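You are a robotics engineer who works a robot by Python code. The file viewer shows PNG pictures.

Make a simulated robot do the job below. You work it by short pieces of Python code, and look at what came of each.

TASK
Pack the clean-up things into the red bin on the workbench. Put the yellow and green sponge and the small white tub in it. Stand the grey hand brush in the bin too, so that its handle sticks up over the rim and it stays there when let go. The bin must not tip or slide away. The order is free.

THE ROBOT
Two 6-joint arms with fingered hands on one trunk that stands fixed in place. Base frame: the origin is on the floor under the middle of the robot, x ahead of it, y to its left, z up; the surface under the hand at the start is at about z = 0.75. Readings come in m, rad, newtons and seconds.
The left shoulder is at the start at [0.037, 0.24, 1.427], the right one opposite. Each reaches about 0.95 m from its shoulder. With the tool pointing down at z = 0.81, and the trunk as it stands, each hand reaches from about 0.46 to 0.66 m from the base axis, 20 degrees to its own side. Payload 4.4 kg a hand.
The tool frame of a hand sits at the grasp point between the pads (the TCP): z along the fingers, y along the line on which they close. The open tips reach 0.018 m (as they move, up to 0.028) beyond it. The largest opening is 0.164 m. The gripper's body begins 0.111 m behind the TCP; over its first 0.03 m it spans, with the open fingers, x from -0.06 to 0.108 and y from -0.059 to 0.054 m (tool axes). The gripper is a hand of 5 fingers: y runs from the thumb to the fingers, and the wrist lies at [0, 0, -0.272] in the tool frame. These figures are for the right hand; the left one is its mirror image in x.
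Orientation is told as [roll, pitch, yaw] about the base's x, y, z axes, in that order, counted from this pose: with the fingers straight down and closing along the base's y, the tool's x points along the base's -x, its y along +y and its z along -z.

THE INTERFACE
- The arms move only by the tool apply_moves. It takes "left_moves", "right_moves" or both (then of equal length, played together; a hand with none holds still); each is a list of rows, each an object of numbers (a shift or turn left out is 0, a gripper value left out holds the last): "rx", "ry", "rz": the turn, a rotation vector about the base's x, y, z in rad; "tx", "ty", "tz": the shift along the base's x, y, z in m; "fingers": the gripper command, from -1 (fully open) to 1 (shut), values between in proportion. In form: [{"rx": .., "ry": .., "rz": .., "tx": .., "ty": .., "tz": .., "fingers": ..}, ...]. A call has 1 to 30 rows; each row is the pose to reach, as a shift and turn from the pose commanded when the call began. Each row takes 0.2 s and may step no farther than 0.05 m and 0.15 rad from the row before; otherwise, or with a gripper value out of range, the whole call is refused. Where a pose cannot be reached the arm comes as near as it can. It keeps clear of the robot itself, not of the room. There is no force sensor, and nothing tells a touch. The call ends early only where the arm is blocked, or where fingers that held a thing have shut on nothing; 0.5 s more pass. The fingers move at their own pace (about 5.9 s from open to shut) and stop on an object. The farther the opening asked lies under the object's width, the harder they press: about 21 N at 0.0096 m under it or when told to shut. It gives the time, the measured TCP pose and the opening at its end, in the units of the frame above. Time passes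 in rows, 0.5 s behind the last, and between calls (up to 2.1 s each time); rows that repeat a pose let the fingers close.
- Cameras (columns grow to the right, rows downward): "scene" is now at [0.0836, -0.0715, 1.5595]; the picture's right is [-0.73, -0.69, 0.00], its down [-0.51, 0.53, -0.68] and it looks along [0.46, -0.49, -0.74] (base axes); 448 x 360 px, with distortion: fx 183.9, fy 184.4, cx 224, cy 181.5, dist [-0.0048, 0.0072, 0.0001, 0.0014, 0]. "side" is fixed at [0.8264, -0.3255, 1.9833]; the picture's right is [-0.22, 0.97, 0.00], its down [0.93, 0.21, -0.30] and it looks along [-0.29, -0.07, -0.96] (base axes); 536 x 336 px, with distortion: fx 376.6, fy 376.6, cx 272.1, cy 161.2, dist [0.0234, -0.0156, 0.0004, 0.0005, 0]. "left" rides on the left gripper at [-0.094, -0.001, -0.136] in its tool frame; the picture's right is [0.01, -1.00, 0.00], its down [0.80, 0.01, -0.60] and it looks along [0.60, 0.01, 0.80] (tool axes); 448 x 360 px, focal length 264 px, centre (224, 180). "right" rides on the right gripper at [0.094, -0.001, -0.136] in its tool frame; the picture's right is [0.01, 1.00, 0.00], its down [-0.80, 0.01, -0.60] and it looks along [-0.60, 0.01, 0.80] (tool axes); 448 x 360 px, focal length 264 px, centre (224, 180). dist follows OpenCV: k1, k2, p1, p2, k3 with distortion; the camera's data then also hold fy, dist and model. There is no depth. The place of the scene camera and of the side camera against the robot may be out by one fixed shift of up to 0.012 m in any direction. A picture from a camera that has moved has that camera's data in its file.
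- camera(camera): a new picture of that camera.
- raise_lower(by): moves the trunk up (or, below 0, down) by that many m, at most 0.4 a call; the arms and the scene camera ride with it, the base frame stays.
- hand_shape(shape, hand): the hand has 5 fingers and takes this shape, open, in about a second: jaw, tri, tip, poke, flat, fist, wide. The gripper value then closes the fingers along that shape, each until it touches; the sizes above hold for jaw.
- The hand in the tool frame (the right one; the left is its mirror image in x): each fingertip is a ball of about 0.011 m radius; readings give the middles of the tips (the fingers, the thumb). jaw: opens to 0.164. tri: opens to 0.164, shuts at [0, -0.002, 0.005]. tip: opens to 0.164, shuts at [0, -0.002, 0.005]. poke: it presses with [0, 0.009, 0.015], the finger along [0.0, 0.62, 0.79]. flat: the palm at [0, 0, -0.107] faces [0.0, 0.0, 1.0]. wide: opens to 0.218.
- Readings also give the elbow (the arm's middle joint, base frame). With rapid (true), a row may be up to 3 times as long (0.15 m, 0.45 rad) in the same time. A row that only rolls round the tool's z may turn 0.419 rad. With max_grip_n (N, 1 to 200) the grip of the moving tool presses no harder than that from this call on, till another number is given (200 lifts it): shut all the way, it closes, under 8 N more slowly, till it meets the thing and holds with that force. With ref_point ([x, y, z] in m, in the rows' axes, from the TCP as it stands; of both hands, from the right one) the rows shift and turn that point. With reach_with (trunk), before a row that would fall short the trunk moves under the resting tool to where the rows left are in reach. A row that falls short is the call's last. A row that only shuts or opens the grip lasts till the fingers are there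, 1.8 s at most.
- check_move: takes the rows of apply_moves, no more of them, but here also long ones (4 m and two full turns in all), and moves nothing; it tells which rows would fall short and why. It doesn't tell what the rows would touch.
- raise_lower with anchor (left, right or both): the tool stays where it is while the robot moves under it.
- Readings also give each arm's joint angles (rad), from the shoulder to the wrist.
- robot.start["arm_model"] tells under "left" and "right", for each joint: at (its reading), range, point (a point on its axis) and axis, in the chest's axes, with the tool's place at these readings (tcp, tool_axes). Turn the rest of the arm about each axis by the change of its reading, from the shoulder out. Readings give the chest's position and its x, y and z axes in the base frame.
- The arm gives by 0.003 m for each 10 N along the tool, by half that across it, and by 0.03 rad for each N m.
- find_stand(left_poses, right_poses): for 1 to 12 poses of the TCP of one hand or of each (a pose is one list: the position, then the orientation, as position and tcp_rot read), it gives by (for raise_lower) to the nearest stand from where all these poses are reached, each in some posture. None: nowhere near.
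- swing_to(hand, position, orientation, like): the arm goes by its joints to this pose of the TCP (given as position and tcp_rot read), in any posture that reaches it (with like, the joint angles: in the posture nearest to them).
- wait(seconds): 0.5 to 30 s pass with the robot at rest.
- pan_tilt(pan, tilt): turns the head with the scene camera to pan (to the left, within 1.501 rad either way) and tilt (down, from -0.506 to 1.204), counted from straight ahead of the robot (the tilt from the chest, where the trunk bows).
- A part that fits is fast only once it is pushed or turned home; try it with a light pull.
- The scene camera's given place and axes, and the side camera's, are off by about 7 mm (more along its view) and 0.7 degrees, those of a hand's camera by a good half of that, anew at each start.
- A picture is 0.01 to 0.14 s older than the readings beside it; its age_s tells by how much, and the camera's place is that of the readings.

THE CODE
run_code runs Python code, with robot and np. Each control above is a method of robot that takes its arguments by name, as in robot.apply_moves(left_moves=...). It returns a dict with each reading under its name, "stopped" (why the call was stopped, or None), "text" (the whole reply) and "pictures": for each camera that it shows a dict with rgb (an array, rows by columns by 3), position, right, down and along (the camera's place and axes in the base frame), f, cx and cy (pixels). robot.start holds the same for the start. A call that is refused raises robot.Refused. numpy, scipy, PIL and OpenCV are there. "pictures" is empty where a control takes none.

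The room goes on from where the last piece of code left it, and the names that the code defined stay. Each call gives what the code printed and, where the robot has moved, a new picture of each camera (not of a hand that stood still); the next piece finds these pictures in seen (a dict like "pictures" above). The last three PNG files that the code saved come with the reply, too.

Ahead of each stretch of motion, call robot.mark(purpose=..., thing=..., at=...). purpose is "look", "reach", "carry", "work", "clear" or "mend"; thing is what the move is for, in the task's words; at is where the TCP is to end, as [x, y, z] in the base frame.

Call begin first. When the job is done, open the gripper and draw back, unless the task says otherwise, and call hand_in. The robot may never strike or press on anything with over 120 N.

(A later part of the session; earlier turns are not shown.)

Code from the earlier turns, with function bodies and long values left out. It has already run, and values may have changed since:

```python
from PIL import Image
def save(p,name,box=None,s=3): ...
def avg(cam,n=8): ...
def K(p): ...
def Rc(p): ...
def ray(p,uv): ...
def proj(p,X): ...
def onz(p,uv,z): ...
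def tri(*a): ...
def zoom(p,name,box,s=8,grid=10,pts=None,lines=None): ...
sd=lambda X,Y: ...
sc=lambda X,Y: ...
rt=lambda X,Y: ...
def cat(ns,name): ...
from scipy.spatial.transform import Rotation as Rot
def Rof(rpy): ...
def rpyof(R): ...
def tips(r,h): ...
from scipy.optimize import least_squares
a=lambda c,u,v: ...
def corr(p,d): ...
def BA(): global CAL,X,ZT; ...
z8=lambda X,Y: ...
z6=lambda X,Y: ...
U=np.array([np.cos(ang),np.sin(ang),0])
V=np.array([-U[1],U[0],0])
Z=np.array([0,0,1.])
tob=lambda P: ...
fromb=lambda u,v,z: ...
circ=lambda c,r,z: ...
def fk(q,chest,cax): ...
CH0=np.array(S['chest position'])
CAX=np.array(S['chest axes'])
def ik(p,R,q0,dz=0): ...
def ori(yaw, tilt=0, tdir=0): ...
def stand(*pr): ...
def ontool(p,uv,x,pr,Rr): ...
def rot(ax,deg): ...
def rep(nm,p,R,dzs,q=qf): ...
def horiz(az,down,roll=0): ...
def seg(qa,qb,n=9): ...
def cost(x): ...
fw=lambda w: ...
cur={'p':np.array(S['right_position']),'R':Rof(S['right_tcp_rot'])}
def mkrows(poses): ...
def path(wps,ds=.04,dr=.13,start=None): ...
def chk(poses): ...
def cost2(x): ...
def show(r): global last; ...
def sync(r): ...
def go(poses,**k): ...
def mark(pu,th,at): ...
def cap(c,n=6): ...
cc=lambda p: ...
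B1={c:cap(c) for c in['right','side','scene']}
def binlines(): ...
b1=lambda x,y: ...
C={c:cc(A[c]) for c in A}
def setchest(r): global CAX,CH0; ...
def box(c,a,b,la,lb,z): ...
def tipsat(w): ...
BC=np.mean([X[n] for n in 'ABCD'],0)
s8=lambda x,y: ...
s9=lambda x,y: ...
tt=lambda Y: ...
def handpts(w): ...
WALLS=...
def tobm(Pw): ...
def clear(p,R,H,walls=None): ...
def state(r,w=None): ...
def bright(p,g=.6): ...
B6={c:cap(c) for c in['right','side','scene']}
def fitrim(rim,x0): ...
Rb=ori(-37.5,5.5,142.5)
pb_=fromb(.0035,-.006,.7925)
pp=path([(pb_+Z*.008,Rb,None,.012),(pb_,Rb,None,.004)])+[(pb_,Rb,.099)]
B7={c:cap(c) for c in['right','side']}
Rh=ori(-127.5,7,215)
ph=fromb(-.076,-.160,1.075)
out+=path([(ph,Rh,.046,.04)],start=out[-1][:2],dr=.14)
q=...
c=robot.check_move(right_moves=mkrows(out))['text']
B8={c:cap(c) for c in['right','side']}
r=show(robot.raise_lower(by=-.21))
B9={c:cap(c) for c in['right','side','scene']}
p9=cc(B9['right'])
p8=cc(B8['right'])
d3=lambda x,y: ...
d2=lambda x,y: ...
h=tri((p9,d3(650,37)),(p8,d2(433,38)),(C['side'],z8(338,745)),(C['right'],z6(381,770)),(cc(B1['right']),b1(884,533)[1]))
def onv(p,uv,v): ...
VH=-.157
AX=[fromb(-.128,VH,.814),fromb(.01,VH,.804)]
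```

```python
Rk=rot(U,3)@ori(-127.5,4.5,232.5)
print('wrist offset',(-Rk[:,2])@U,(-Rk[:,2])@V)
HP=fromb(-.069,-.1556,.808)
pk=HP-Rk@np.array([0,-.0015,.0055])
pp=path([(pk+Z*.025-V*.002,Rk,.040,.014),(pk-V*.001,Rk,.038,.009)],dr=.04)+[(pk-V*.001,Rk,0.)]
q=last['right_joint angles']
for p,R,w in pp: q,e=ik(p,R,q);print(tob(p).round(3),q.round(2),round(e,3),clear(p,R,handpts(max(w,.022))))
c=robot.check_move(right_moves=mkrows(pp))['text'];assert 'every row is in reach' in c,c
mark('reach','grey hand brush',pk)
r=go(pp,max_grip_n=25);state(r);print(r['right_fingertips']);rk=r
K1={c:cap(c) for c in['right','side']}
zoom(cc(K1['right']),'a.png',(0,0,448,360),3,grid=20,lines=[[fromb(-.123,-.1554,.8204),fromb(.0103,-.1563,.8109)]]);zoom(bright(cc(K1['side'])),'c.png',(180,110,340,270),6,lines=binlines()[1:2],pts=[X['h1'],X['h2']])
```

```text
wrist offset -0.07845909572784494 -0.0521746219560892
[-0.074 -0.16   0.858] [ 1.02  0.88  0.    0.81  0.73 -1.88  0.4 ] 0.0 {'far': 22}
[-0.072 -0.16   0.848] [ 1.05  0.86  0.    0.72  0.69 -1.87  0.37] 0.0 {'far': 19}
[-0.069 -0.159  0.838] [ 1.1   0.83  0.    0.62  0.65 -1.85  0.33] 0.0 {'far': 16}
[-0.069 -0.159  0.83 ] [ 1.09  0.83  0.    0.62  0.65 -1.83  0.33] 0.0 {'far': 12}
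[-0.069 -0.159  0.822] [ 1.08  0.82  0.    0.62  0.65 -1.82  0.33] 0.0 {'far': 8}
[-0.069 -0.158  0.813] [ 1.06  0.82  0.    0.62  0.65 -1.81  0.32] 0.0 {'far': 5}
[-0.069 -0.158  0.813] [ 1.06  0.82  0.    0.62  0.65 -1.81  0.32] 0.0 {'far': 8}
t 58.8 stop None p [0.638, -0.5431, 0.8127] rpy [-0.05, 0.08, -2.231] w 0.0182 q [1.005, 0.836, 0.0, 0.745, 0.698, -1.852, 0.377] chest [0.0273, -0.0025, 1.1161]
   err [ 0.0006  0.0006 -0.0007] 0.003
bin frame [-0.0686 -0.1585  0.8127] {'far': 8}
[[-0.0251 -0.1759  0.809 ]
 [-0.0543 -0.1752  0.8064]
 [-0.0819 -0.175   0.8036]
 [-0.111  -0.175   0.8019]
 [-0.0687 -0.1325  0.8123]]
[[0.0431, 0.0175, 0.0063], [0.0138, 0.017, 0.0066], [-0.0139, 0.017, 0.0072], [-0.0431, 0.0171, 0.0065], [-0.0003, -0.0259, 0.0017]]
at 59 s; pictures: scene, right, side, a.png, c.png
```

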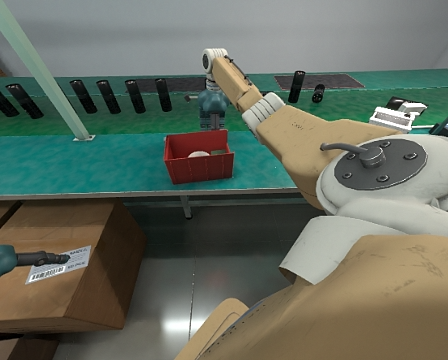

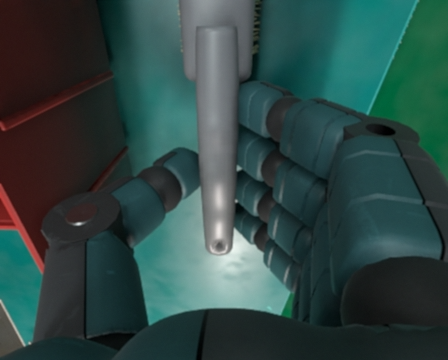

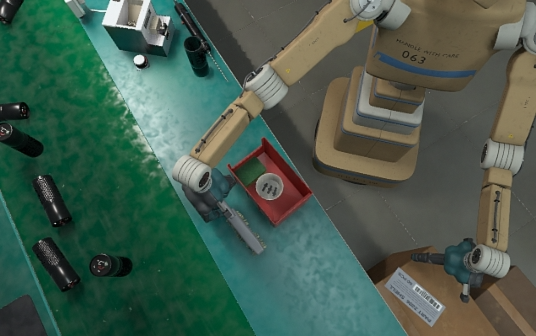

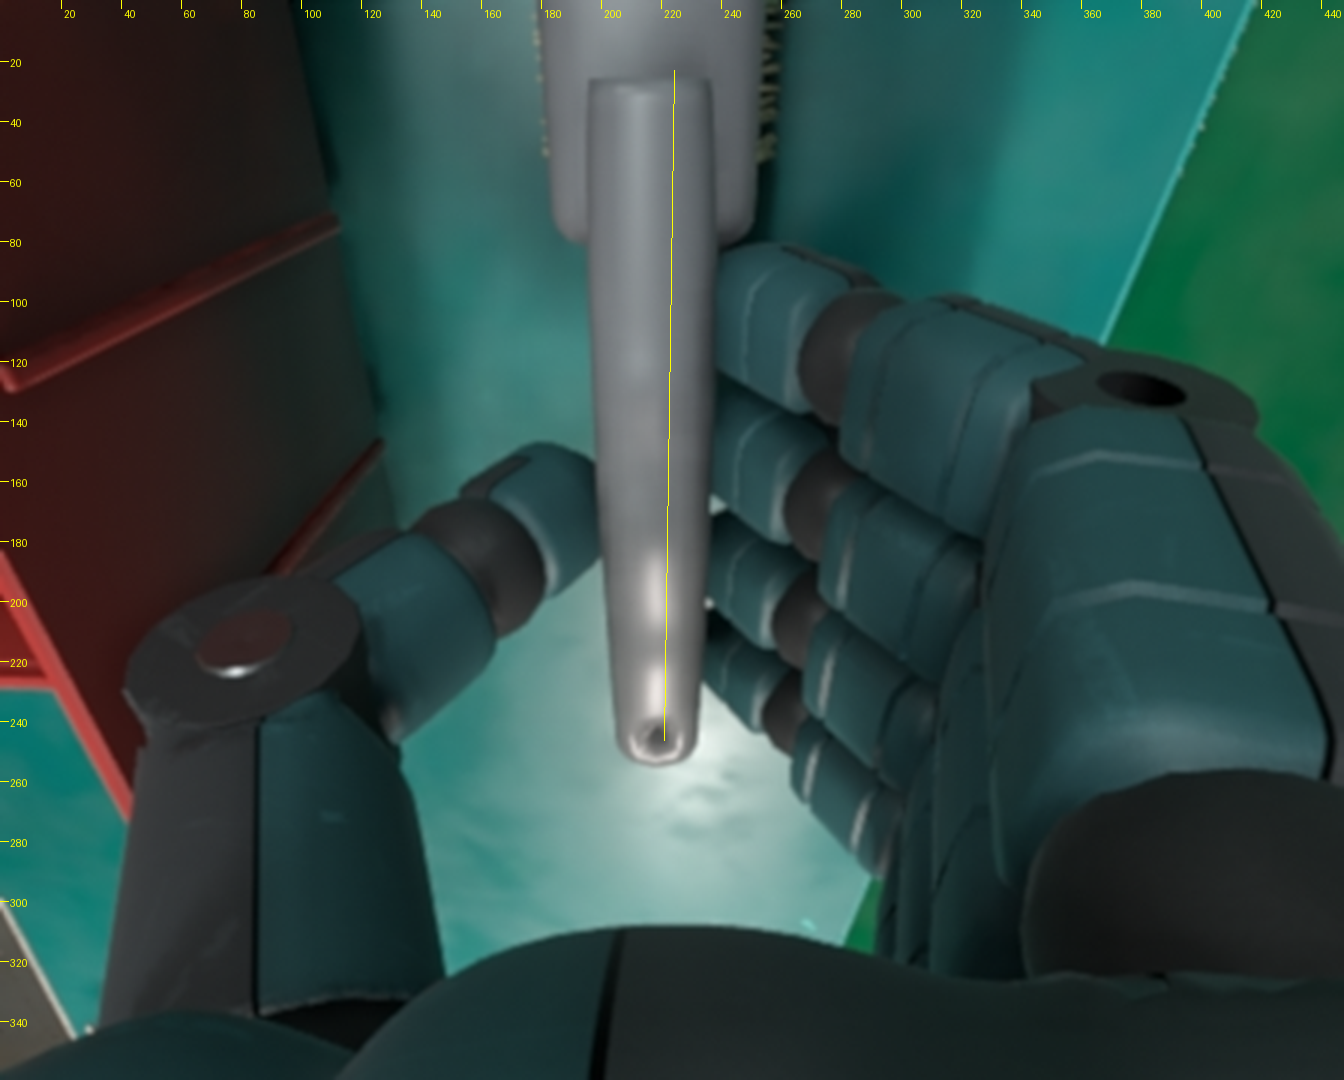

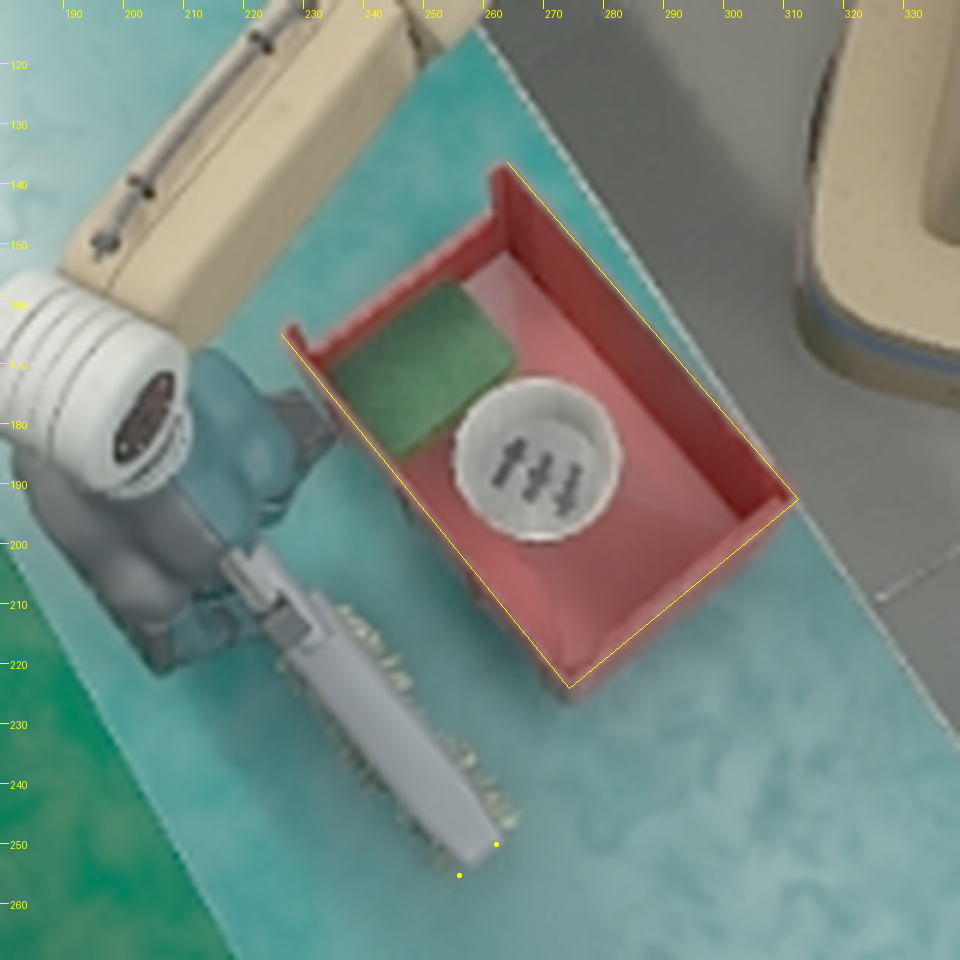

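```python
pk_,Rk_=np.array(rk['right_position']),Rof(rk['right_tcp_rot']);setchest(rk)
VB=-.1545
bp=[]
for u in np.linspace(-.007,.141,16):
    for dv,z in[(.023,.75),(-.023,.75),(0,.75),(.018,.77),(-.018,.77),(.016,.791),(-.016,.791),(.016,.806),(-.016,.806)]: bp.append((u,dv,z))
for dv in(-.012,.012):
    for z in(.791,.806): bp.append((.147,dv,z))
for u in np.linspace(-.134,0,8):
    for dv in(-.011,.011): bp.append((u,dv,.8037-u*.071))
bp=np.array(bp)
b2t=lambda u,dv,z:Rk_.T@(fromb(u,VB+dv,z)-pk_)
BRT=np.array([np.r_[b2t(*y),0] for y in bp])
FOOT=b2t(.141,0,.75)
Rfin=lambda th_,yaw=90:rot(Z,yaw)@rot(V,90-th_)@Rk_
def byfoot(u,v,z,R): return fromb(u,v,z)-R@FOOT
def tubclear(p,R):
    B=tobm(p+BRT[:,:3]@R.T);B=B[B[:,2]<.804]
    return None if len(B)==0 else round(1000*float((np.hypot(B[:,0]-.004,B[:,1]+.004)-np.interp(B[:,2],[.754,.802],[.037,.0445])).min()))
R1=rot(U,-6)@Rk_
Ra=Rfin(30)
Rm_=Rot.from_rotvec(.45*Rot.from_matrix(Ra@R1.T).as_rotvec()).as_matrix()@R1
lift=path([(fromb(-.069,-.160,.83),Rk,None,.01),(fromb(-.065,-.165,.90),R1,None,.025),(fromb(-.02,-.15,1.02),Rm_,None,.03),(byfoot(.074,-.025,.895,Ra),Ra,None,.03)],dr=.11)
q=last['right_joint angles']
def audit(pp,q):
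    for p,R,w in pp:
        q,e=ik(p,R,q);PP=fk(q,CH0,CAX)[2];print(tob(p).round(3),q.round(2),round(e,3),'el',tob(PP[3]).round(2),'foot',tob(p+R@FOOT).round(3),clear(p,R,handpts(w or .02)),clear(p,R,BRT),tubclear(p,R))
ins=path([(byfoot(.074,-.012,.82,Ra),Ra,None,.025),(byfoot(.075,0.002,.757,Ra),Ra,None,.02)],start=lift[-1][:2])
audit(lift+ins,q);chk(lift)
```

```text
[-0.069 -0.159  0.822] [ 1.08  0.82  0.    0.61  0.65 -1.82  0.32] 0.0 el [-0.17  0.14  1.05] foot [ 0.14  -0.155  0.759] {'far': 12} {} 90
[-0.069 -0.16   0.83 ] [ 1.1   0.83  0.    0.61  0.64 -1.83  0.32] 0.0 el [-0.17  0.14  1.05] foot [ 0.14  -0.156  0.767] {'far': 17} {} 90
[-0.068 -0.162  0.853] [ 1.08  0.85  0.    0.71  0.66 -1.87  0.36] 0.0 el [-0.18  0.14  1.05] foot [ 0.142 -0.16   0.79 ] {} {} 90
[-0.066 -0.163  0.877] [ 1.07  0.87  0.    0.79  0.67 -1.9   0.39] 0.0 el [-0.18  0.14  1.05] foot [ 0.143 -0.164  0.814] {} {} None
[-0.065 -0.165  0.9  ] [ 1.08  0.88  0.    0.85  0.68 -1.93  0.42] 0.0 el [-0.19  0.14  1.06] foot [ 0.145 -0.168  0.837] {} {} None
[-0.059 -0.163  0.915] [ 1.08  0.87  0.    0.91  0.63 -1.96  0.37] 0.0 el [-0.18  0.14  1.05] foot [ 0.147 -0.153  0.842] {} {} None
[-0.054 -0.161  0.93 ] [ 1.09  0.85  0.    0.98  0.57 -2.    0.31] 0.0 el [-0.18  0.14  1.05] foot [ 0.147 -0.139  0.846] {} {} None
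[-0.048 -0.159  0.945] [ 1.1   0.83  0.    1.01  0.51 -2.01  0.24] 0.006 el [-0.17  0.14  1.05] foot [ 0.146 -0.125  0.85 ] {} {} None
[-0.042 -0.157  0.96 ] [ 1.12  0.82  0.    1.03  0.45 -2.01  0.15] 0.014 el [-0.16  0.14  1.05] foot [ 0.144 -0.113  0.854] {} {'far': 20, 'back': 23, 'lip': 23} None
[-0.037 -0.156  0.975] [ 1.13  0.8   0.    1.06  0.39 -2.01  0.07] 0.021 el [-0.15  0.14  1.06] foot [ 0.14  -0.102  0.858] {} {'far': 10, 'back': 12, 'lip': 14} None
[-0.031 -0.154  0.99 ] [ 1.14  0.78  0.    1.1   0.34 -2.01 -0.01] 0.027 el [-0.15  0.14  1.06] foot [ 0.135 -0.092  0.862] {} {'far': 0, 'back': 3, 'lip': 5} None
[-0.026 -0.152  1.005] [ 1.15  0.76  0.    1.14  0.28 -2.01 -0.09] 0.032 el [-0.14  0.14  1.05] foot [ 0.129 -0.083  0.866] {} {'far': -3, 'back': 0, 'lip': 0} None
[-0.02 -0.15  1.02] [ 1.15  0.75  0.    1.19  0.23 -2.01 -0.18] 0.035 el [-0.14  0.14  1.05] foot [ 0.122 -0.076  0.871] {} {'far': 3, 'back': 4, 'lip': -1} None
[-0.009 -0.142  1.03 ] [ 1.12  0.72  0.    1.28  0.18 -2.01 -0.25] 0.041 el [-0.13  0.15  1.04] foot [ 0.118 -0.064  0.87 ] {} {'far': 4, 'back': 2, 'lip': 0} None
[ 0.002 -0.133  1.04 ] [ 1.09  0.69  0.    1.37  0.13 -2.01 -0.33] 0.044 el [-0.13  0.15  1.03] foot [ 0.114 -0.053  0.87 ] {} {'far': 12, 'back': -1, 'lip': -1} None
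[ 0.013 -0.125  1.049] [ 1.07  0.66  0.    1.46  0.06 -2.01 -0.42] 0.046 el [-0.12  0.15  1.01] foot [ 0.108 -0.044  0.87 ] {} {'far': 16, 'back': 4, 'lip': -1} None
[ 0.024 -0.117  1.059] [ 1.05  0.62  0.    1.54 -0.01 -2.01 -0.52] 0.046 el [-0.12  0.16  1.  ] foot [ 0.103 -0.036  0.872] {} {'far': 22, 'back': 9, 'lip': 1} None
[ 0.034 -0.109  1.069] [ 1.04  0.58  0.    1.61 -0.08 -2.01 -0.62] 0.044 el [-0.11  0.17  0.99] foot [ 0.097 -0.031  0.874] {} {'back': 7, 'lip': 5} None
[ 0.045 -0.1    1.079] [ 1.03  0.53  0.    1.68 -0.16 -2.01 -0.73] 0.041 el [-0.1   0.17  0.98] foot [ 0.091 -0.027  0.878] {} {'back': 10, 'lip': 10} None
[ 0.056 -0.092  1.088] [ 1.02  0.49  0.    1.75 -0.22 -2.01 -0.84] 0.035 el [-0.08  0.18  0.97] foot [ 0.085 -0.025  0.882] {} {'back': 14, 'lip': 13} None
[ 0.067 -0.084  1.098] [ 1.01  0.45  0.    1.81 -0.27 -2.01 -0.95] 0.029 el [-0.07  0.19  0.97] foot [ 0.079 -0.024  0.888] {} {'back': 21, 'lip': 18} None
[ 0.078 -0.075  1.108] [ 1.01  0.42  0.    1.86 -0.31 -2.01 -1.06] 0.023 el [-0.07  0.19  0.96] foot [ 0.074 -0.025  0.895] {} {'lip': 24} None
[ 0.078 -0.072  1.089] [ 0.98  0.4   0.    1.89 -0.32 -2.01 -1.06] 0.018 el [-0.07  0.2   0.95] foot [ 0.074 -0.022  0.876] {} {'back': 16, 'lip': 7} None
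[ 0.078 -0.069  1.07 ] [ 0.94  0.38  0.    1.91 -0.34 -2.01 -1.06] 0.013 el [-0.07  0.21  0.93] foot [ 0.074 -0.018  0.858] {} {'back': 15, 'lip': 4} None
[ 0.078 -0.066  1.052] [ 0.9   0.36  0.    1.94 -0.35 -2.01 -1.06] 0.007 el [-0.07  0.22  0.92] foot [ 0.074 -0.015  0.839] {} {'back': 15, 'lip': 4} None
[ 0.078 -0.062  1.033] [ 0.87  0.34  0.    1.96 -0.36 -2.01 -1.05] 0.001 el [-0.07  0.22  0.91] foot [ 0.074 -0.012  0.82 ] {} {'back': 15, 'lip': 4} None
[ 0.078 -0.059  1.017] [ 0.83  0.32  0.    1.97 -0.39 -1.99 -1.05] 0.0 el [-0.08  0.23  0.9 ] foot [ 0.074 -0.009  0.804] {} {'far': 20, 'back': 15, 'lip': 4} None
[ 0.078 -0.055  1.001] [ 0.8   0.29  0.    1.98 -0.41 -1.96 -1.05] 0.0 el [-0.08  0.25  0.89] foot [ 0.075 -0.005  0.789] {} {'near': 22, 'far': 16, 'back': 14, 'lip': 3} 4
[ 0.079 -0.052  0.986] [ 0.76  0.26  0.    2.   -0.44 -1.93 -1.05] 0.0 el [-0.08  0.26  0.87] foot [ 0.075 -0.001  0.773] {} {'near': 19, 'far': 10, 'back': 14, 'lip': 3, 'floor': 19} 5
[ 0.079 -0.048  0.97 ] [ 0.72  0.23  0.    2.   -0.46 -1.9  -1.05] 0.0 el [-0.08  0.27  0.86] foot [0.075 0.002 0.757] {} {'near': 15, 'far': 6, 'back': 14, 'lip': 3, 'floor': 3} 7
22 right hand would fall short: row 8, 9, 10, 11, 12, 13, 14, 15, 16, 17, 18, 19, 20, 21, 22 (row 8: joint 5 at its end (1 is at the shoulder); short by 0.013 m and 0.07 rad; the last pose is in reach with the trunk moved by 0.05 m; with reach_with the robot looks for a place from which the rows are in reach)
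right fingertips at the last pose, as now bent (base frame): [[0.657, -0.351, 1.066], [0.67, -0.362, 1.09], [0.682, -0.371, 1.113], [0.695, -0.382, 1.137], [0.645, -0.397, 1.105]]
at 59 s; pictures: scene, side
```

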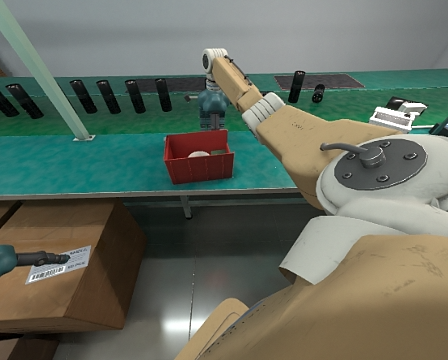

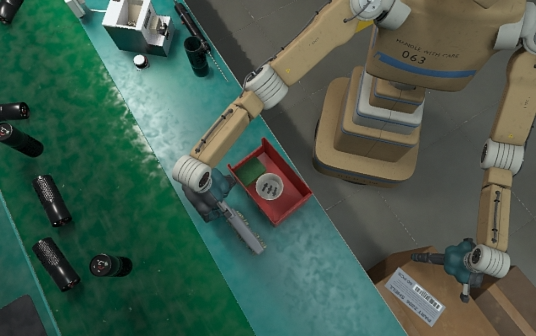

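```python
R1=rot(U,-4)@Rk
mark('carry','grey hand brush',byfoot(.075,0,.757,Ra))
r=go(path([(fromb(-.069,-.160,.828),Rk,None,.008),(fromb(-.067,-.163,.86),R1,None,.017)]))
assert r['right_width']>.012
r=show(robot.raise_lower(by=.17));sync(r);setchest(r);rl=r;state(r);print(r['right_fingertips'])
K2={c:cap(c) for c in['right','side','scene']}
def brushlines(p,R):
    Ls=[[(-.012,-.016,.806),(.1,-.016,.806),(.147,-.012,.806),(.147,.012,.806),(.1,.016,.806),(-.012,.016,.806)],[(-.007,-.023,.75),(.141,-.023,.75),(.141,.023,.75),(-.007,.023,.75),(-.007,-.023,.75)],[(-.123,0,.8204),(.0103,0,.811)]]
    return [[p+R@b2t(*y) for y in L] for L in Ls]
L=brushlines(cur['p'],cur['R'])
zoom(cc(K2['right']),'a.png',(0,0,448,360),2,grid=20,lines=L);zoom(bright(cc(K2['side'])),'b.png',(160,110,320,270),6,lines=L);zoom(cc(K2['scene']),'c.png',(140,90,250,170),10,lines=L)
```

```text
t 60.1 stop None p [0.6417, -0.5445, 0.8572] rpy [0.018, 0.076, -2.222] w 0.018 q [1.005, 0.873, 0.0, 0.878, 0.712, -1.911, 0.431] chest [0.0273, -0.0026, 1.1161]
   err [-0.0009  0.0001 -0.0028] 0.003
t 62.9 stop None p [0.6416, -0.5441, 1.0273] rpy [0.017, 0.083, -2.222] w 0.0173 q [1.021, 0.827, 0.0, 0.757, 0.651, -1.869, 0.38] chest [0.0145, -0.0032, 1.2851]
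bin frame [-0.0672 -0.1619  1.0273] {}
[[-0.0235 -0.1783  1.0247]
 [-0.0527 -0.178   1.0217]
 [-0.0805 -0.1784  1.02  ]
 [-0.1094 -0.1781  1.0168]
 [-0.0674 -0.1361  1.0251]]
[[0.0433, 0.0164, 0.0065], [0.0139, 0.016, 0.007], [-0.0139, 0.0163, 0.0064], [-0.043, 0.0159, 0.0072], [-0.0003, -0.0259, 0.0017]]
at 63 s; pictures: scene, right, left, side, a.png, b.png, c.png
```

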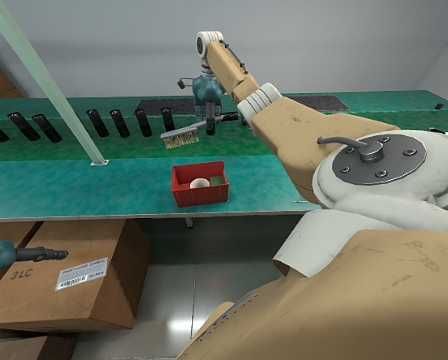

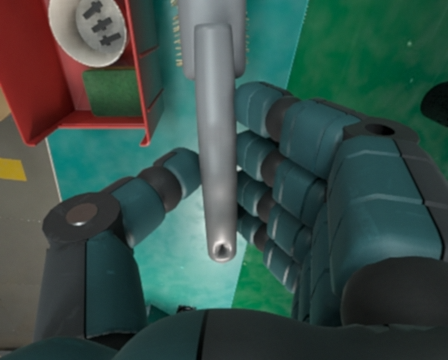

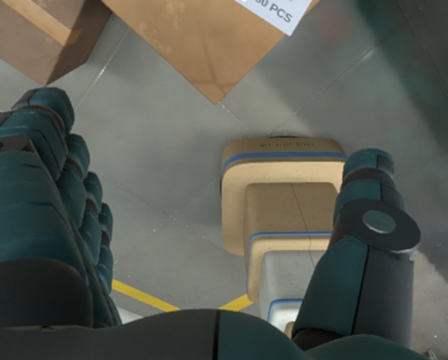

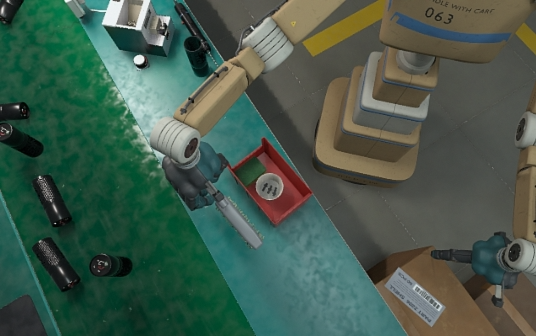

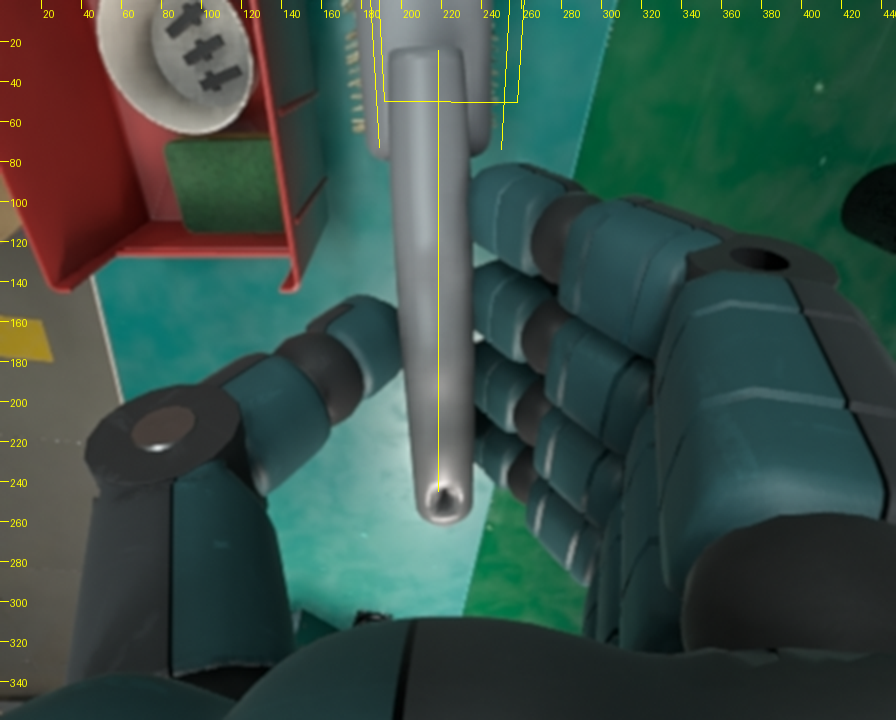

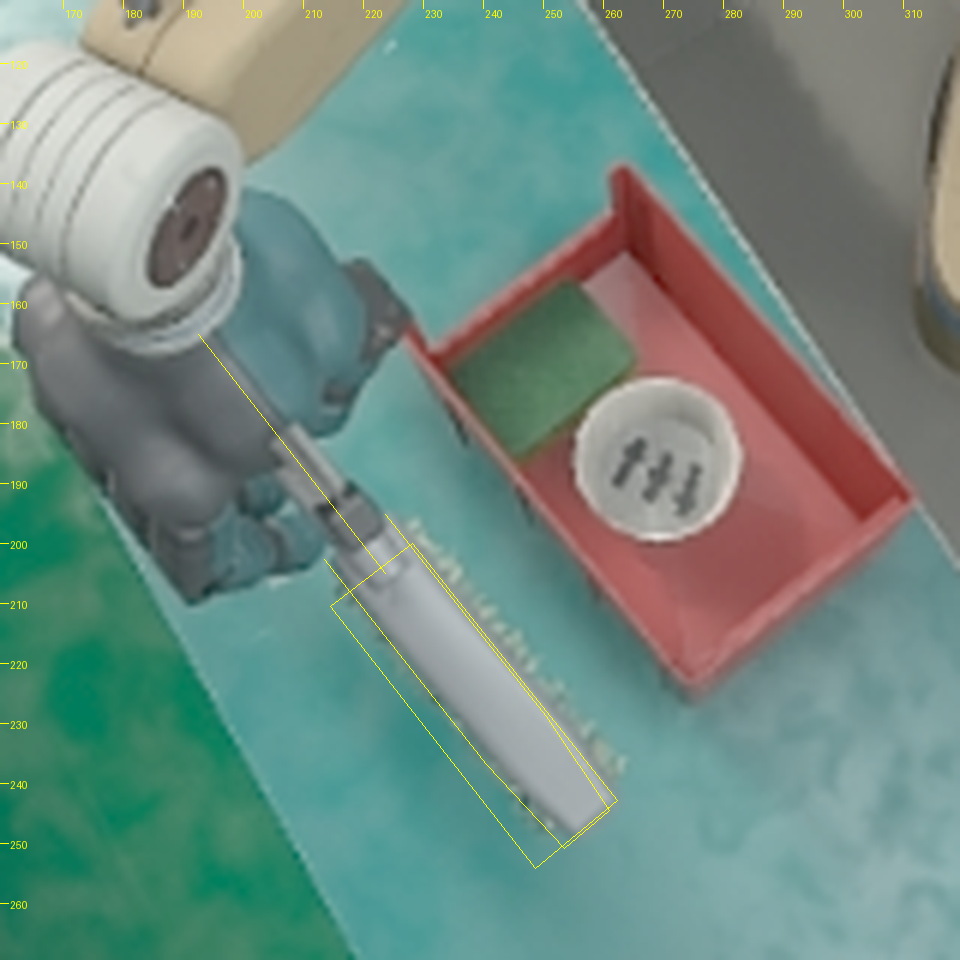

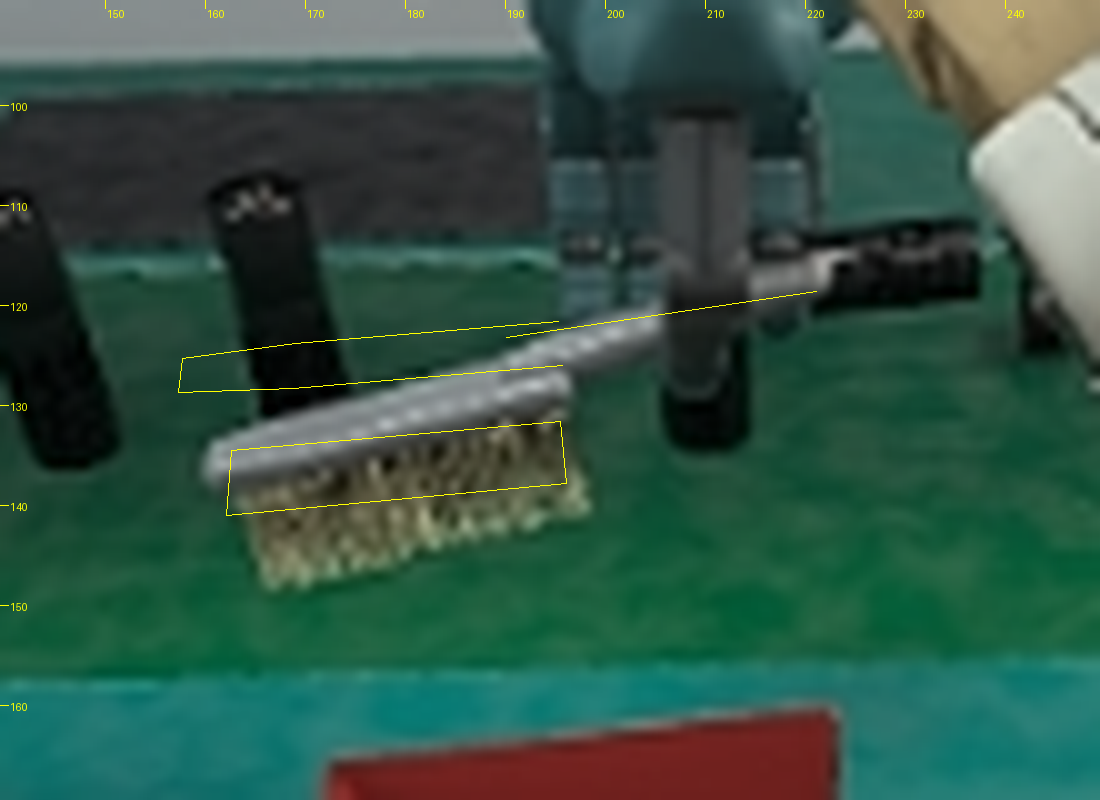

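```python
zz=lambda x,y,s,x0=0,y0=0:(x/s+x0-.5,y/s+y0-.5)
BM=lambda u,dv,z:np.array([u+.069,dv,z-.808])   # brush frame: x to head, z to back
BR0=Rk_.T@np.c_[U,V,Z];Bt0=b2t(-.069,0,.808)
def fitbrush(ob,p,R,R0b,t0b):
    def f(x):
        Rb_=Rot.from_rotvec(x[3:]).as_matrix()@R0b;t=t0b+x[:3]
        return np.concatenate([(proj(c,p+R@(t+Rb_@BM(*m)))[0]-uv)/s for c,uv,m,s in ob]+[x[:3]/.01])
    s=least_squares(f,np.zeros(6));print('fit',s.x[:3],np.degrees(s.x[3:]),s.fun[:-3].reshape(-1,2).round(1).tolist())
    return Rot.from_rotvec(s.x[3:]).as_matrix()@R0b,t0b+s.x[:3]
kr,ks,kc=cc(K2['right']),cc(K2['side']),cc(K2['scene'])
ob=[(kr,zz(443,497,2),(-.123,0,.8195),1.5),(kr,zz(427,47,2),(.009,0,.811),1.5),(kr,zz(357,133,2),(-.007,.022,.75),2),
(ks,zz(573,838,6,160,110),(.147,-.0115,.805),.6),(ks,zz(610,808,6,160,110),(.147,.0115,.805),.6),(ks,zz(626,768,6,160,110),(.139,.022,.75),1),(ks,zz(415,520,6,160,110),(-.007,.022,.75),1),
(kc,zz(205,462,10,140,90),(.147,0,.80),.7),(kc,zz(265,590,10,140,90),(.139,.022,.75),.8),(kc,zz(592,512,10,140,90),(-.007,.022,.75),.8)]
BR,Bt=fitbrush(ob,cur['p'],cur['R'],BR0,Bt0)
def upd():
    global b2t,BRT,FOOT
    b2t=lambda u,dv,z:Bt+BR@BM(u,dv,z);BRT=np.array([np.r_[b2t(*y),0] for y in bp]);FOOT=b2t(.139,0,.75)
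upd()
Rfin=lambda th_,yaw=90:rot(Z,yaw)@rot(V,90-th_)@np.c_[U,V,Z]@BR.T
Ra=Rfin(29)
lift=path([(byfoot(.073,-.022,.893,Ra),Ra,None,.03)],dr=.12)
audit(lift,last['right_joint angles']);chk(lift)
```

```text
fit [ 0.0013 -0.0016  0.0009] [ 9.2599 -9.3902  0.6058] [[-0.5, 0.5], [1.0, 1.2], [0.2, -1.8], [0.6, 1.2], [1.8, -0.2], [-0.6, -0.4], [0.9, -0.4], [1.0, 0.8], [0.7, -0.5], [-0.3, -0.5]]
[-0.058 -0.156  1.032] [ 1.01  0.8   0.    0.82  0.6  -1.87  0.32] 0.0 el [-0.18  0.15  1.21] foot [ 0.133 -0.129  0.928] {} {} None
[-0.049 -0.15   1.037] [ 0.97  0.78  0.    0.94  0.57 -1.9   0.28] 0.0 el [-0.18  0.16  1.19] foot [ 0.134 -0.111  0.924] {} {} None
[-0.04  -0.144  1.042] [ 0.94  0.76  0.    1.05  0.53 -1.93  0.23] 0.0 el [-0.18  0.16  1.18] foot [ 0.135 -0.094  0.919] {} {} None
[-0.031 -0.138  1.047] [ 0.91  0.74  0.    1.14  0.49 -1.95  0.17] 0.0 el [-0.18  0.17  1.17] foot [ 0.133 -0.078  0.915] {} {} None
[-0.022 -0.132  1.052] [ 0.89  0.71  0.    1.23  0.44 -1.97  0.1 ] 0.0 el [-0.18  0.17  1.16] foot [ 0.131 -0.064  0.91 ] {} {} None
[-0.013 -0.127  1.057] [ 0.87  0.69  0.    1.31  0.39 -1.98  0.03] 0.0 el [-0.17  0.18  1.15] foot [ 0.127 -0.052  0.906] {} {} None
[-0.004 -0.121  1.062] [ 0.84  0.66  0.    1.39  0.34 -1.99 -0.05] 0.0 el [-0.17  0.18  1.14] foot [ 0.123 -0.041  0.902] {} {} None
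[ 0.005 -0.115  1.067] [ 0.82  0.63  0.    1.47  0.29 -1.99 -0.13] 0.0 el [-0.17  0.19  1.13] foot [ 0.118 -0.032  0.898] {} {'back': 24, 'lip': 23} None
[ 0.014 -0.109  1.072] [ 0.8   0.61  0.    1.53  0.24 -1.99 -0.22] 0.0 el [-0.16  0.19  1.12] foot [ 0.112 -0.025  0.895] {} {'back': 23, 'lip': 20} None
[ 0.023 -0.103  1.078] [ 0.78  0.58  0.    1.6   0.19 -1.99 -0.31] 0.0 el [-0.16  0.2   1.11] foot [ 0.106 -0.019  0.892] {} {'back': 21, 'lip': 20} None
[ 0.032 -0.097  1.083] [ 0.76  0.55  0.    1.66  0.14 -1.97 -0.41] 0.0 el [-0.16  0.2   1.1 ] foot [ 0.1   -0.016  0.89 ] {} {'back': 21, 'lip': 18} None
[ 0.041 -0.091  1.088] [ 0.74  0.52  0.    1.72  0.1  -1.96 -0.5 ] 0.0 el [-0.15  0.21  1.09] foot [ 0.094 -0.014  0.889] {} {'back': 19, 'lip': 18} None
[ 0.051 -0.085  1.093] [ 0.72  0.5   0.    1.77  0.06 -1.94 -0.6 ] 0.0 el [-0.15  0.22  1.08] foot [ 0.088 -0.013  0.889] {} {'back': 18, 'lip': 18} None
[ 0.06  -0.08   1.098] [ 0.7   0.47  0.    1.83  0.03 -1.91 -0.7 ] 0.0 el [-0.15  0.23  1.07] foot [ 0.082 -0.015  0.889] {} {'back': 19, 'lip': 18} None
[ 0.069 -0.074  1.103] [ 0.67  0.45  0.    1.87  0.01 -1.88 -0.8 ] 0.0 el [-0.15  0.23  1.06] foot [ 0.077 -0.018  0.891] {} {'back': 22, 'lip': 19} None
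[ 0.078 -0.068  1.108] [ 0.65  0.43  0.    1.92 -0.01 -1.85 -0.9 ] 0.0 el [-0.15  0.24  1.05] foot [ 0.073 -0.022  0.893] {} {'lip': 21} None
16 every row is in reach
right fingertips at the last pose, as now bent (base frame): [[0.645, -0.343, 1.073], [0.661, -0.355, 1.094], [0.676, -0.367, 1.115], [0.692, -0.378, 1.136], [0.643, -0.395, 1.105]]
at 63 s; pictures: scene, side
```

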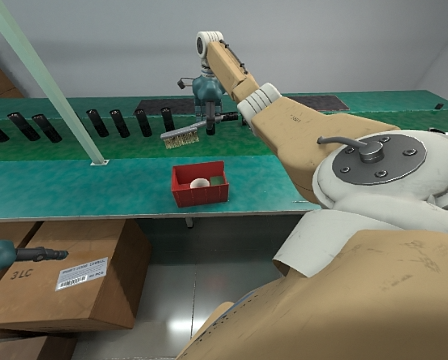

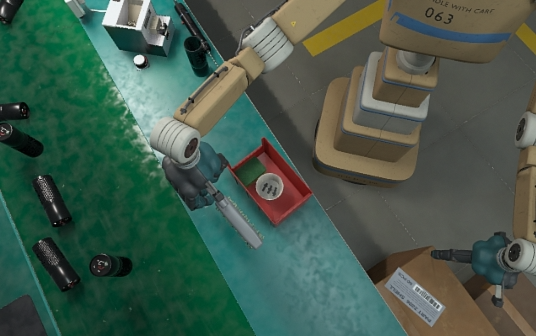

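```python
pA=byfoot(.073,-.022,.897,Ra);p0=cur['p'].copy();R00=cur['R'].copy()
dR=Rot.from_matrix(R00@Rfin(81,0).T).as_rotvec();N=17;lift=[]
for i in range(1,N+1):
    s=i/N;sy=s+.55*s*(1-s);sp_=s-.65*s*(1-s)
    lift.append((p0+(pA-p0)*s,Rot.from_rotvec(dR*(1-s)**2).as_matrix()@Rfin(81+(29-81)*sp_,90*sy),None))
print(max(Rot.from_matrix(b_[1]@a_[1].T).magnitude() for a_,b_ in zip([(p0,R00)]+lift,lift)))
audit(lift[1::3],last['right_joint angles'])
c=robot.check_move(right_moves=mkrows(lift))['text'];assert 'every row is in reach' in c,c
mark('carry','grey hand brush',byfoot(.075,0,.757,Ra))
r=go(lift,max_grip_n=40);p,R=state(r)
K3={c:cap(c) for c in['right','side','scene']};r10=r
L=brushlines(p,R)
zoom(cc(K3['right']),'a.png',(0,0,448,360),2,grid=20,lines=L);zoom(bright(cc(K3['side'])),'b.png',(210,140,350,270),7,lines=L);zoom(cc(K3['scene']),'c.png',(130,90,250,215),8,lines=L)
```

```text
0.1420664990084423
[-0.05  -0.151  1.037] [ 1.04  0.79  0.    0.77  0.61 -1.89  0.13] 0.0 el [-0.17  0.15  1.22] foot [ 0.134 -0.086  0.936] {} {} None
[-0.025 -0.134  1.052] [ 1.    0.75  0.    0.96  0.57 -1.97 -0.14] 0.0 el [-0.17  0.16  1.2 ] foot [ 0.118 -0.016  0.934] {} {} None
[ 0.001 -0.118  1.067] [ 0.95  0.7   0.    1.18  0.48 -2.01 -0.37] 0.004 el [-0.16  0.17  1.17] foot [0.091 0.022 0.924] {} {} None
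[ 0.027 -0.101  1.082] [ 0.86  0.64  0.    1.44  0.38 -2.01 -0.56] 0.008 el [-0.16  0.18  1.14] foot [0.069 0.03  0.911] {} {} None
[ 0.052 -0.084  1.097] [ 0.78  0.55  0.    1.7   0.21 -1.99 -0.73] 0.0 el [-0.15  0.2   1.1 ] foot [0.062 0.012 0.9  ] {} {} None
[ 0.078 -0.068  1.112] [ 0.66  0.44  0.    1.92 -0.   -1.86 -0.9 ] 0.0 el [-0.15  0.24  1.05] foot [ 0.073 -0.022  0.897] {} {} None
Traceback (most recent call last):
  File "code38", line 9, in <module>
    c=robot.check_move(right_moves=mkrows(lift))['text'];assert 'every row is in reach' in c,c
                                                                ^^^^^^^^^^^^^^^^^^^^^^^^^^^^
AssertionError: right hand would fall short: row 8, 9, 10, 11, 12 (row 8: joint 5 at its end (1 is at the shoulder); short by 0.007 m and 0.052 rad; another posture of the arm reaches the last pose; with reach_with the robot looks for a place from which the rows are in reach)
right fingertips at the last pose, as now bent (base frame): [[0.645, -0.343, 1.077], [0.661, -0.355, 1.098], [0.676, -0.367, 1.119], [0.692, -0.378, 1.14], [0.643, -0.395, 1.109]]
at 63 s; pictures: scene, side
```

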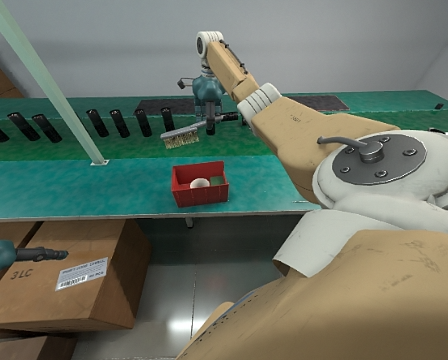

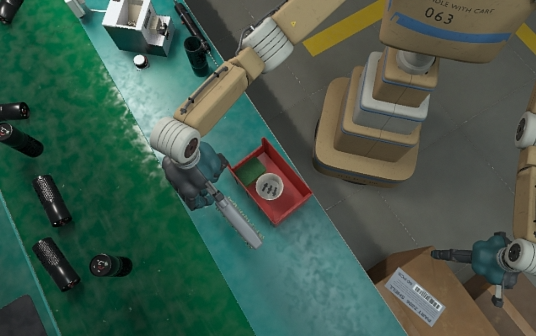

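```python
base=path([(pA,Ra,None,.03)],dr=.12);N=len(base)
lift=[(p+Z*.005*np.sin(np.pi*(i+1)/N),rot(U,-4*np.sin(np.pi*(i+1)/N))@R,None) for i,(p,R,w) in enumerate(base)]
audit(lift[1::2],last['right_joint angles'])
c=robot.check_move(right_moves=mkrows(lift))['text'];assert 'every row is in reach' in c,c
mark('carry','grey hand brush',byfoot(.075,0,.757,Ra))
r=go(lift,max_grip_n=40);p,R=state(r)
K3={c:cap(c) for c in['right','side','scene']};r10=r
L=brushlines(p,R)
zoom(cc(K3['right']),'a.png',(0,0,448,360),2,grid=20,lines=L);zoom(bright(cc(K3['side'])),'b.png',(210,140,350,270),7,lines=L);zoom(cc(K3['scene']),'c.png',(130,90,250,215),8,lines=L)
```

```text
[-0.049 -0.15   1.04 ] [ 0.95  0.78  0.    0.99  0.57 -1.9   0.3 ] 0.0 el [-0.19  0.16  1.19] foot [ 0.134 -0.114  0.925] {} {} None
[-0.031 -0.138  1.052] [ 0.88  0.74  0.    1.22  0.48 -1.94  0.19] 0.0 el [-0.19  0.17  1.16] foot [ 0.133 -0.085  0.916] {} {} None
[-0.013 -0.127  1.064] [ 0.83  0.69  0.    1.39  0.36 -1.97  0.05] 0.0 el [-0.18  0.18  1.14] foot [ 0.127 -0.062  0.908] {} {} None
[ 0.005 -0.115  1.074] [ 0.79  0.63  0.    1.54  0.24 -1.98 -0.12] 0.0 el [-0.17  0.19  1.12] foot [ 0.118 -0.044  0.9  ] {} {'lip': 23} None
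[ 0.023 -0.103  1.085] [ 0.76  0.57  0.    1.66  0.13 -1.97 -0.31] 0.0 el [-0.16  0.2   1.1 ] foot [ 0.106 -0.031  0.894] {} {'back': 23, 'lip': 22} None
[ 0.041 -0.091  1.094] [ 0.72  0.51  0.    1.76  0.05 -1.94 -0.51] 0.0 el [-0.15  0.22  1.08] foot [ 0.094 -0.024  0.892] {} {'back': 23, 'lip': 20} None
[ 0.06  -0.08   1.103] [ 0.69  0.47  0.    1.84  0.   -1.9  -0.71] 0.0 el [-0.15  0.23  1.07] foot [ 0.082 -0.02   0.893] {} {'back': 23, 'lip': 22} None
[ 0.078 -0.068  1.112] [ 0.66  0.44  0.    1.92 -0.   -1.86 -0.9 ] 0.0 el [-0.15  0.24  1.05] foot [ 0.073 -0.022  0.897] {} {} None
t 67.2 stop None p [0.6553, -0.3733, 1.1134] rpy [0.105, -0.821, -0.641] w 0.016 q [0.658, 0.447, 0.0, 1.946, 0.007, -1.876, -0.897] chest [0.0122, -0.0008, 1.285]
   err [ 0.0002 -0.0014  0.0017] 0.003
bin frame [ 0.0767 -0.0688  1.1134] {}
[[ 0.0919 -0.0429  1.079 ]
 [ 0.0919 -0.0623  1.1006]
 [ 0.092  -0.0814  1.1205]
 [ 0.0926 -0.1011  1.1418]
 [ 0.0534 -0.0719  1.11  ]]
at 67 s; pictures: scene, right, side, a.png, b.png, c.png
```

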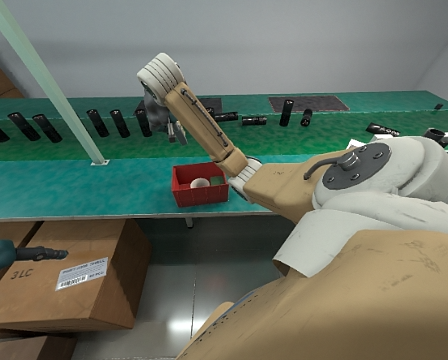

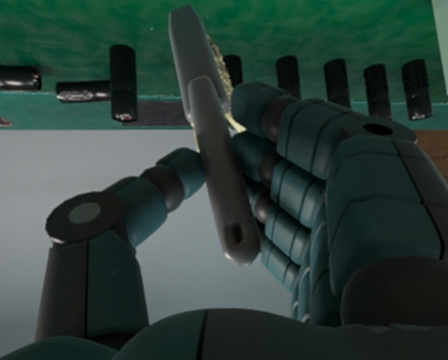

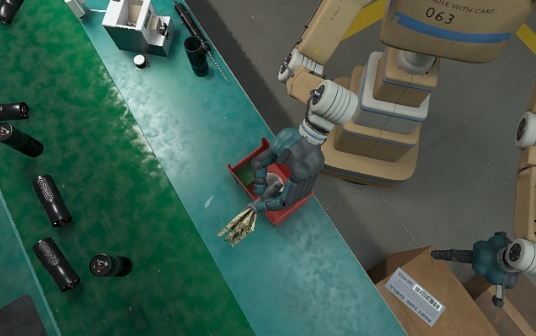

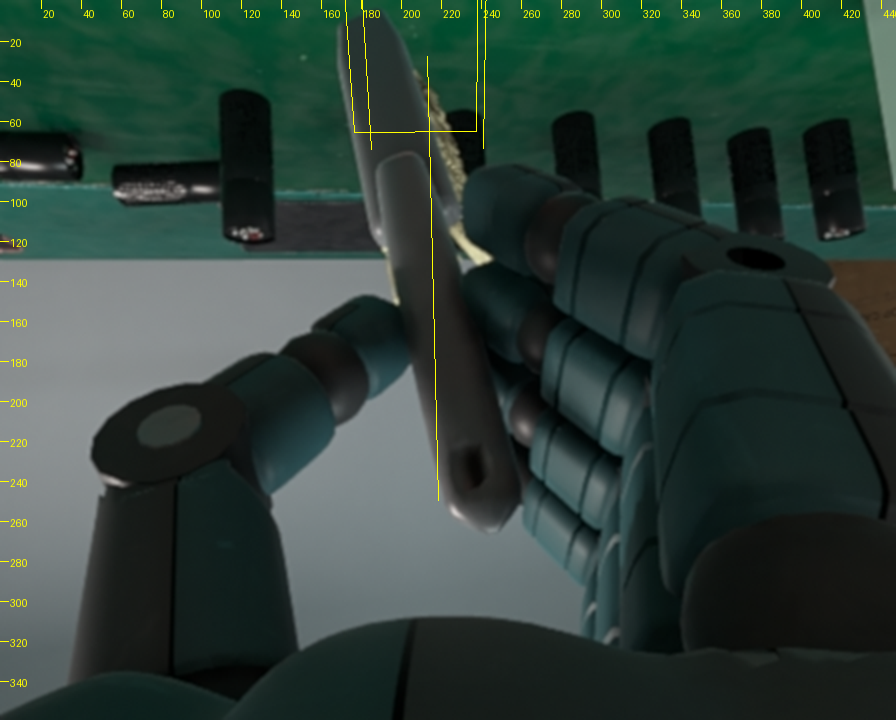

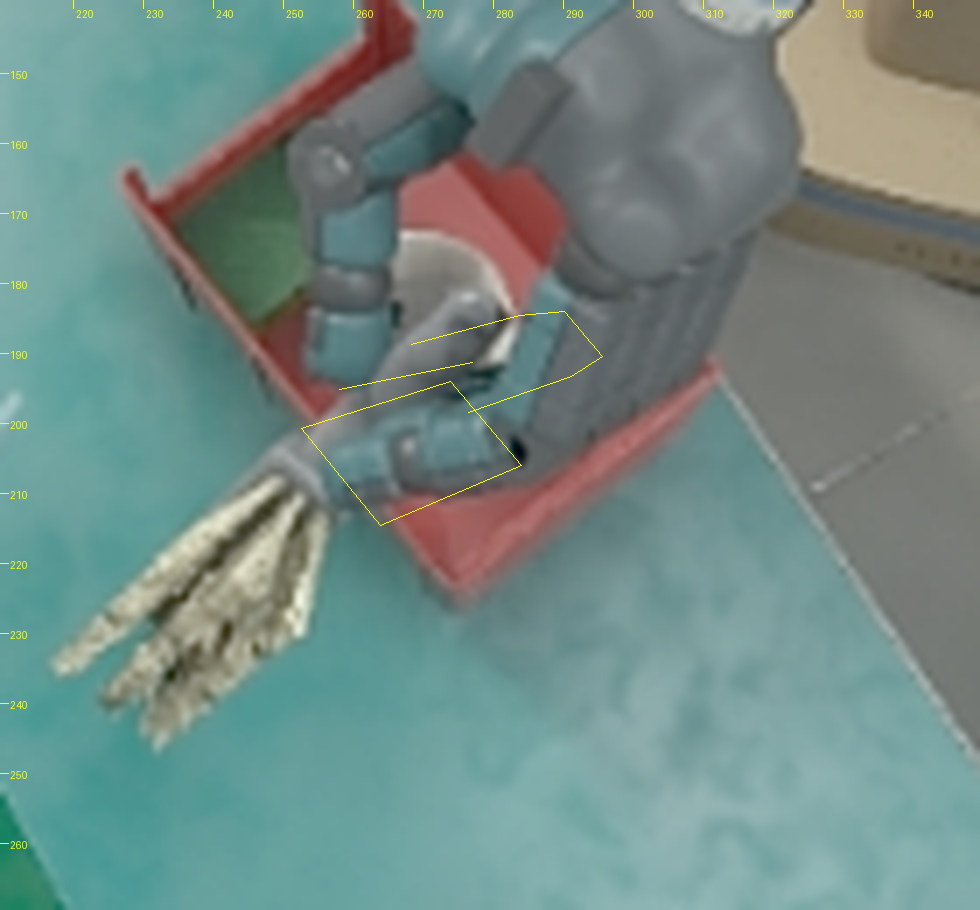

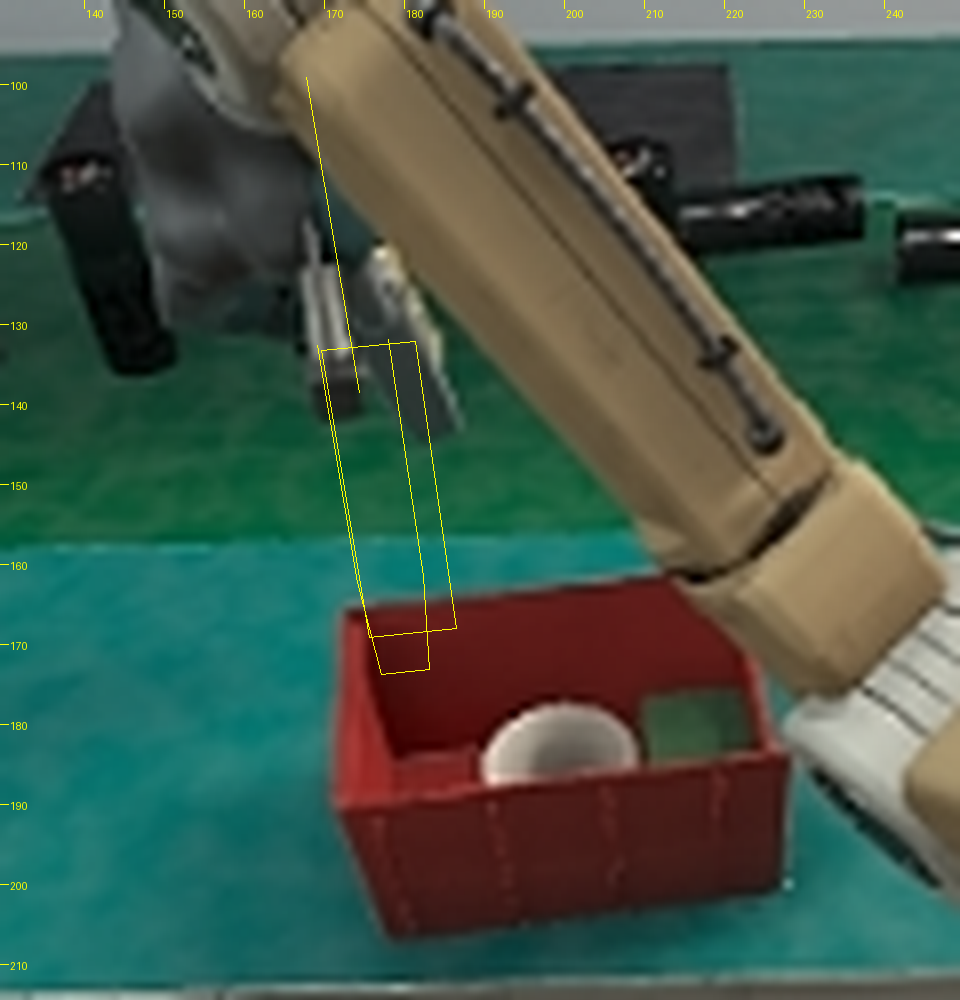

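```python
kr,ks,kc=cc(K3['right']),cc(K3['side']),cc(K3['scene'])
ob=[(kr,zz(472,468,2),(-.123,0,.8195),3),(kr,zz(400,154,2),(.009,0,.811),1.5),(kr,zz(339,25,2),(.147,.0115,.805),1.5),(kr,zz(378,9,2),(.147,-.0115,.805),1.5),
(ks,zz(470,297,7,210,140),(-.134,0,.813),1.5),(ks,zz(57,668,7,210,140),(.139,.022,.75),1.5),(ks,zz(160,745,7,210,140),(.139,-.022,.75),1.5),(ks,zz(303,633,7,210,140),(-.007,-.022,.75),1.5),
(kc,zz(445,432,8,130,90),(.147,0,.805),.7)]
print(r10['right_fingertips'])
BR,Bt=fitbrush(ob,p,R,rot([0,1,0],-45)@BR,Bt);upd()
print('brush axes in tool',BR,Bt);print('in bin frame',np.c_[U,V,Z].T@R@BR,'tip',tob(p+R@b2t(.147,0,.8)))
print('tips in brush frame',(np.array(r10['right_fingertips'])-Bt)@BR)
L=brushlines(p,R)
zoom(bright(kr),'a.png',(100,0,350,300),4,grid=20,lines=L);zoom(bright(ks),'b.png',(210,140,350,270),7,lines=L);zoom(bright(kr,.5),'c.png',(100,0,350,300),4,grid=20)
```

```text
[[0.0427, 0.015, 0.0062], [0.0137, 0.0148, 0.0057], [-0.0139, 0.0146, 0.0061], [-0.0429, 0.0149, 0.006], [0.0006, -0.0236, 0.0019]]
fit [0.0083 0.0026 0.0006] [ -0.4266  -8.6632 -27.9188] [[-0.0, -0.9], [-1.1, 1.9], [0.6, -0.1], [0.3, -1.1], [2.1, 0.7], [-0.0, 1.0], [-1.0, -0.1], [-0.2, -1.0], [0.1, 0.3]]
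brush axes in tool [[ 0.32   -0.3785  0.8685]
 [-0.2188 -0.9215 -0.321 ]
 [ 0.9218 -0.0873 -0.3777]] [ 0.0088 -0.0027  0.0063]
in bin frame [[-0.1146 -0.9219 -0.3701]
 [-0.4712 -0.2776  0.8372]
 [-0.8745  0.2704 -0.4026]] tip [ 0.0528 -0.1762  0.9168]
tips in brush frame [[ 0.0069 -0.0292  0.0238]
 [-0.0028 -0.018  -0.0011]
 [-0.0113 -0.0074 -0.0252]
 [-0.0207  0.0034 -0.0504]
 [-0.0021  0.0227  0.0013]]
at 67 s; pictures: a.png, b.png, c.png
```

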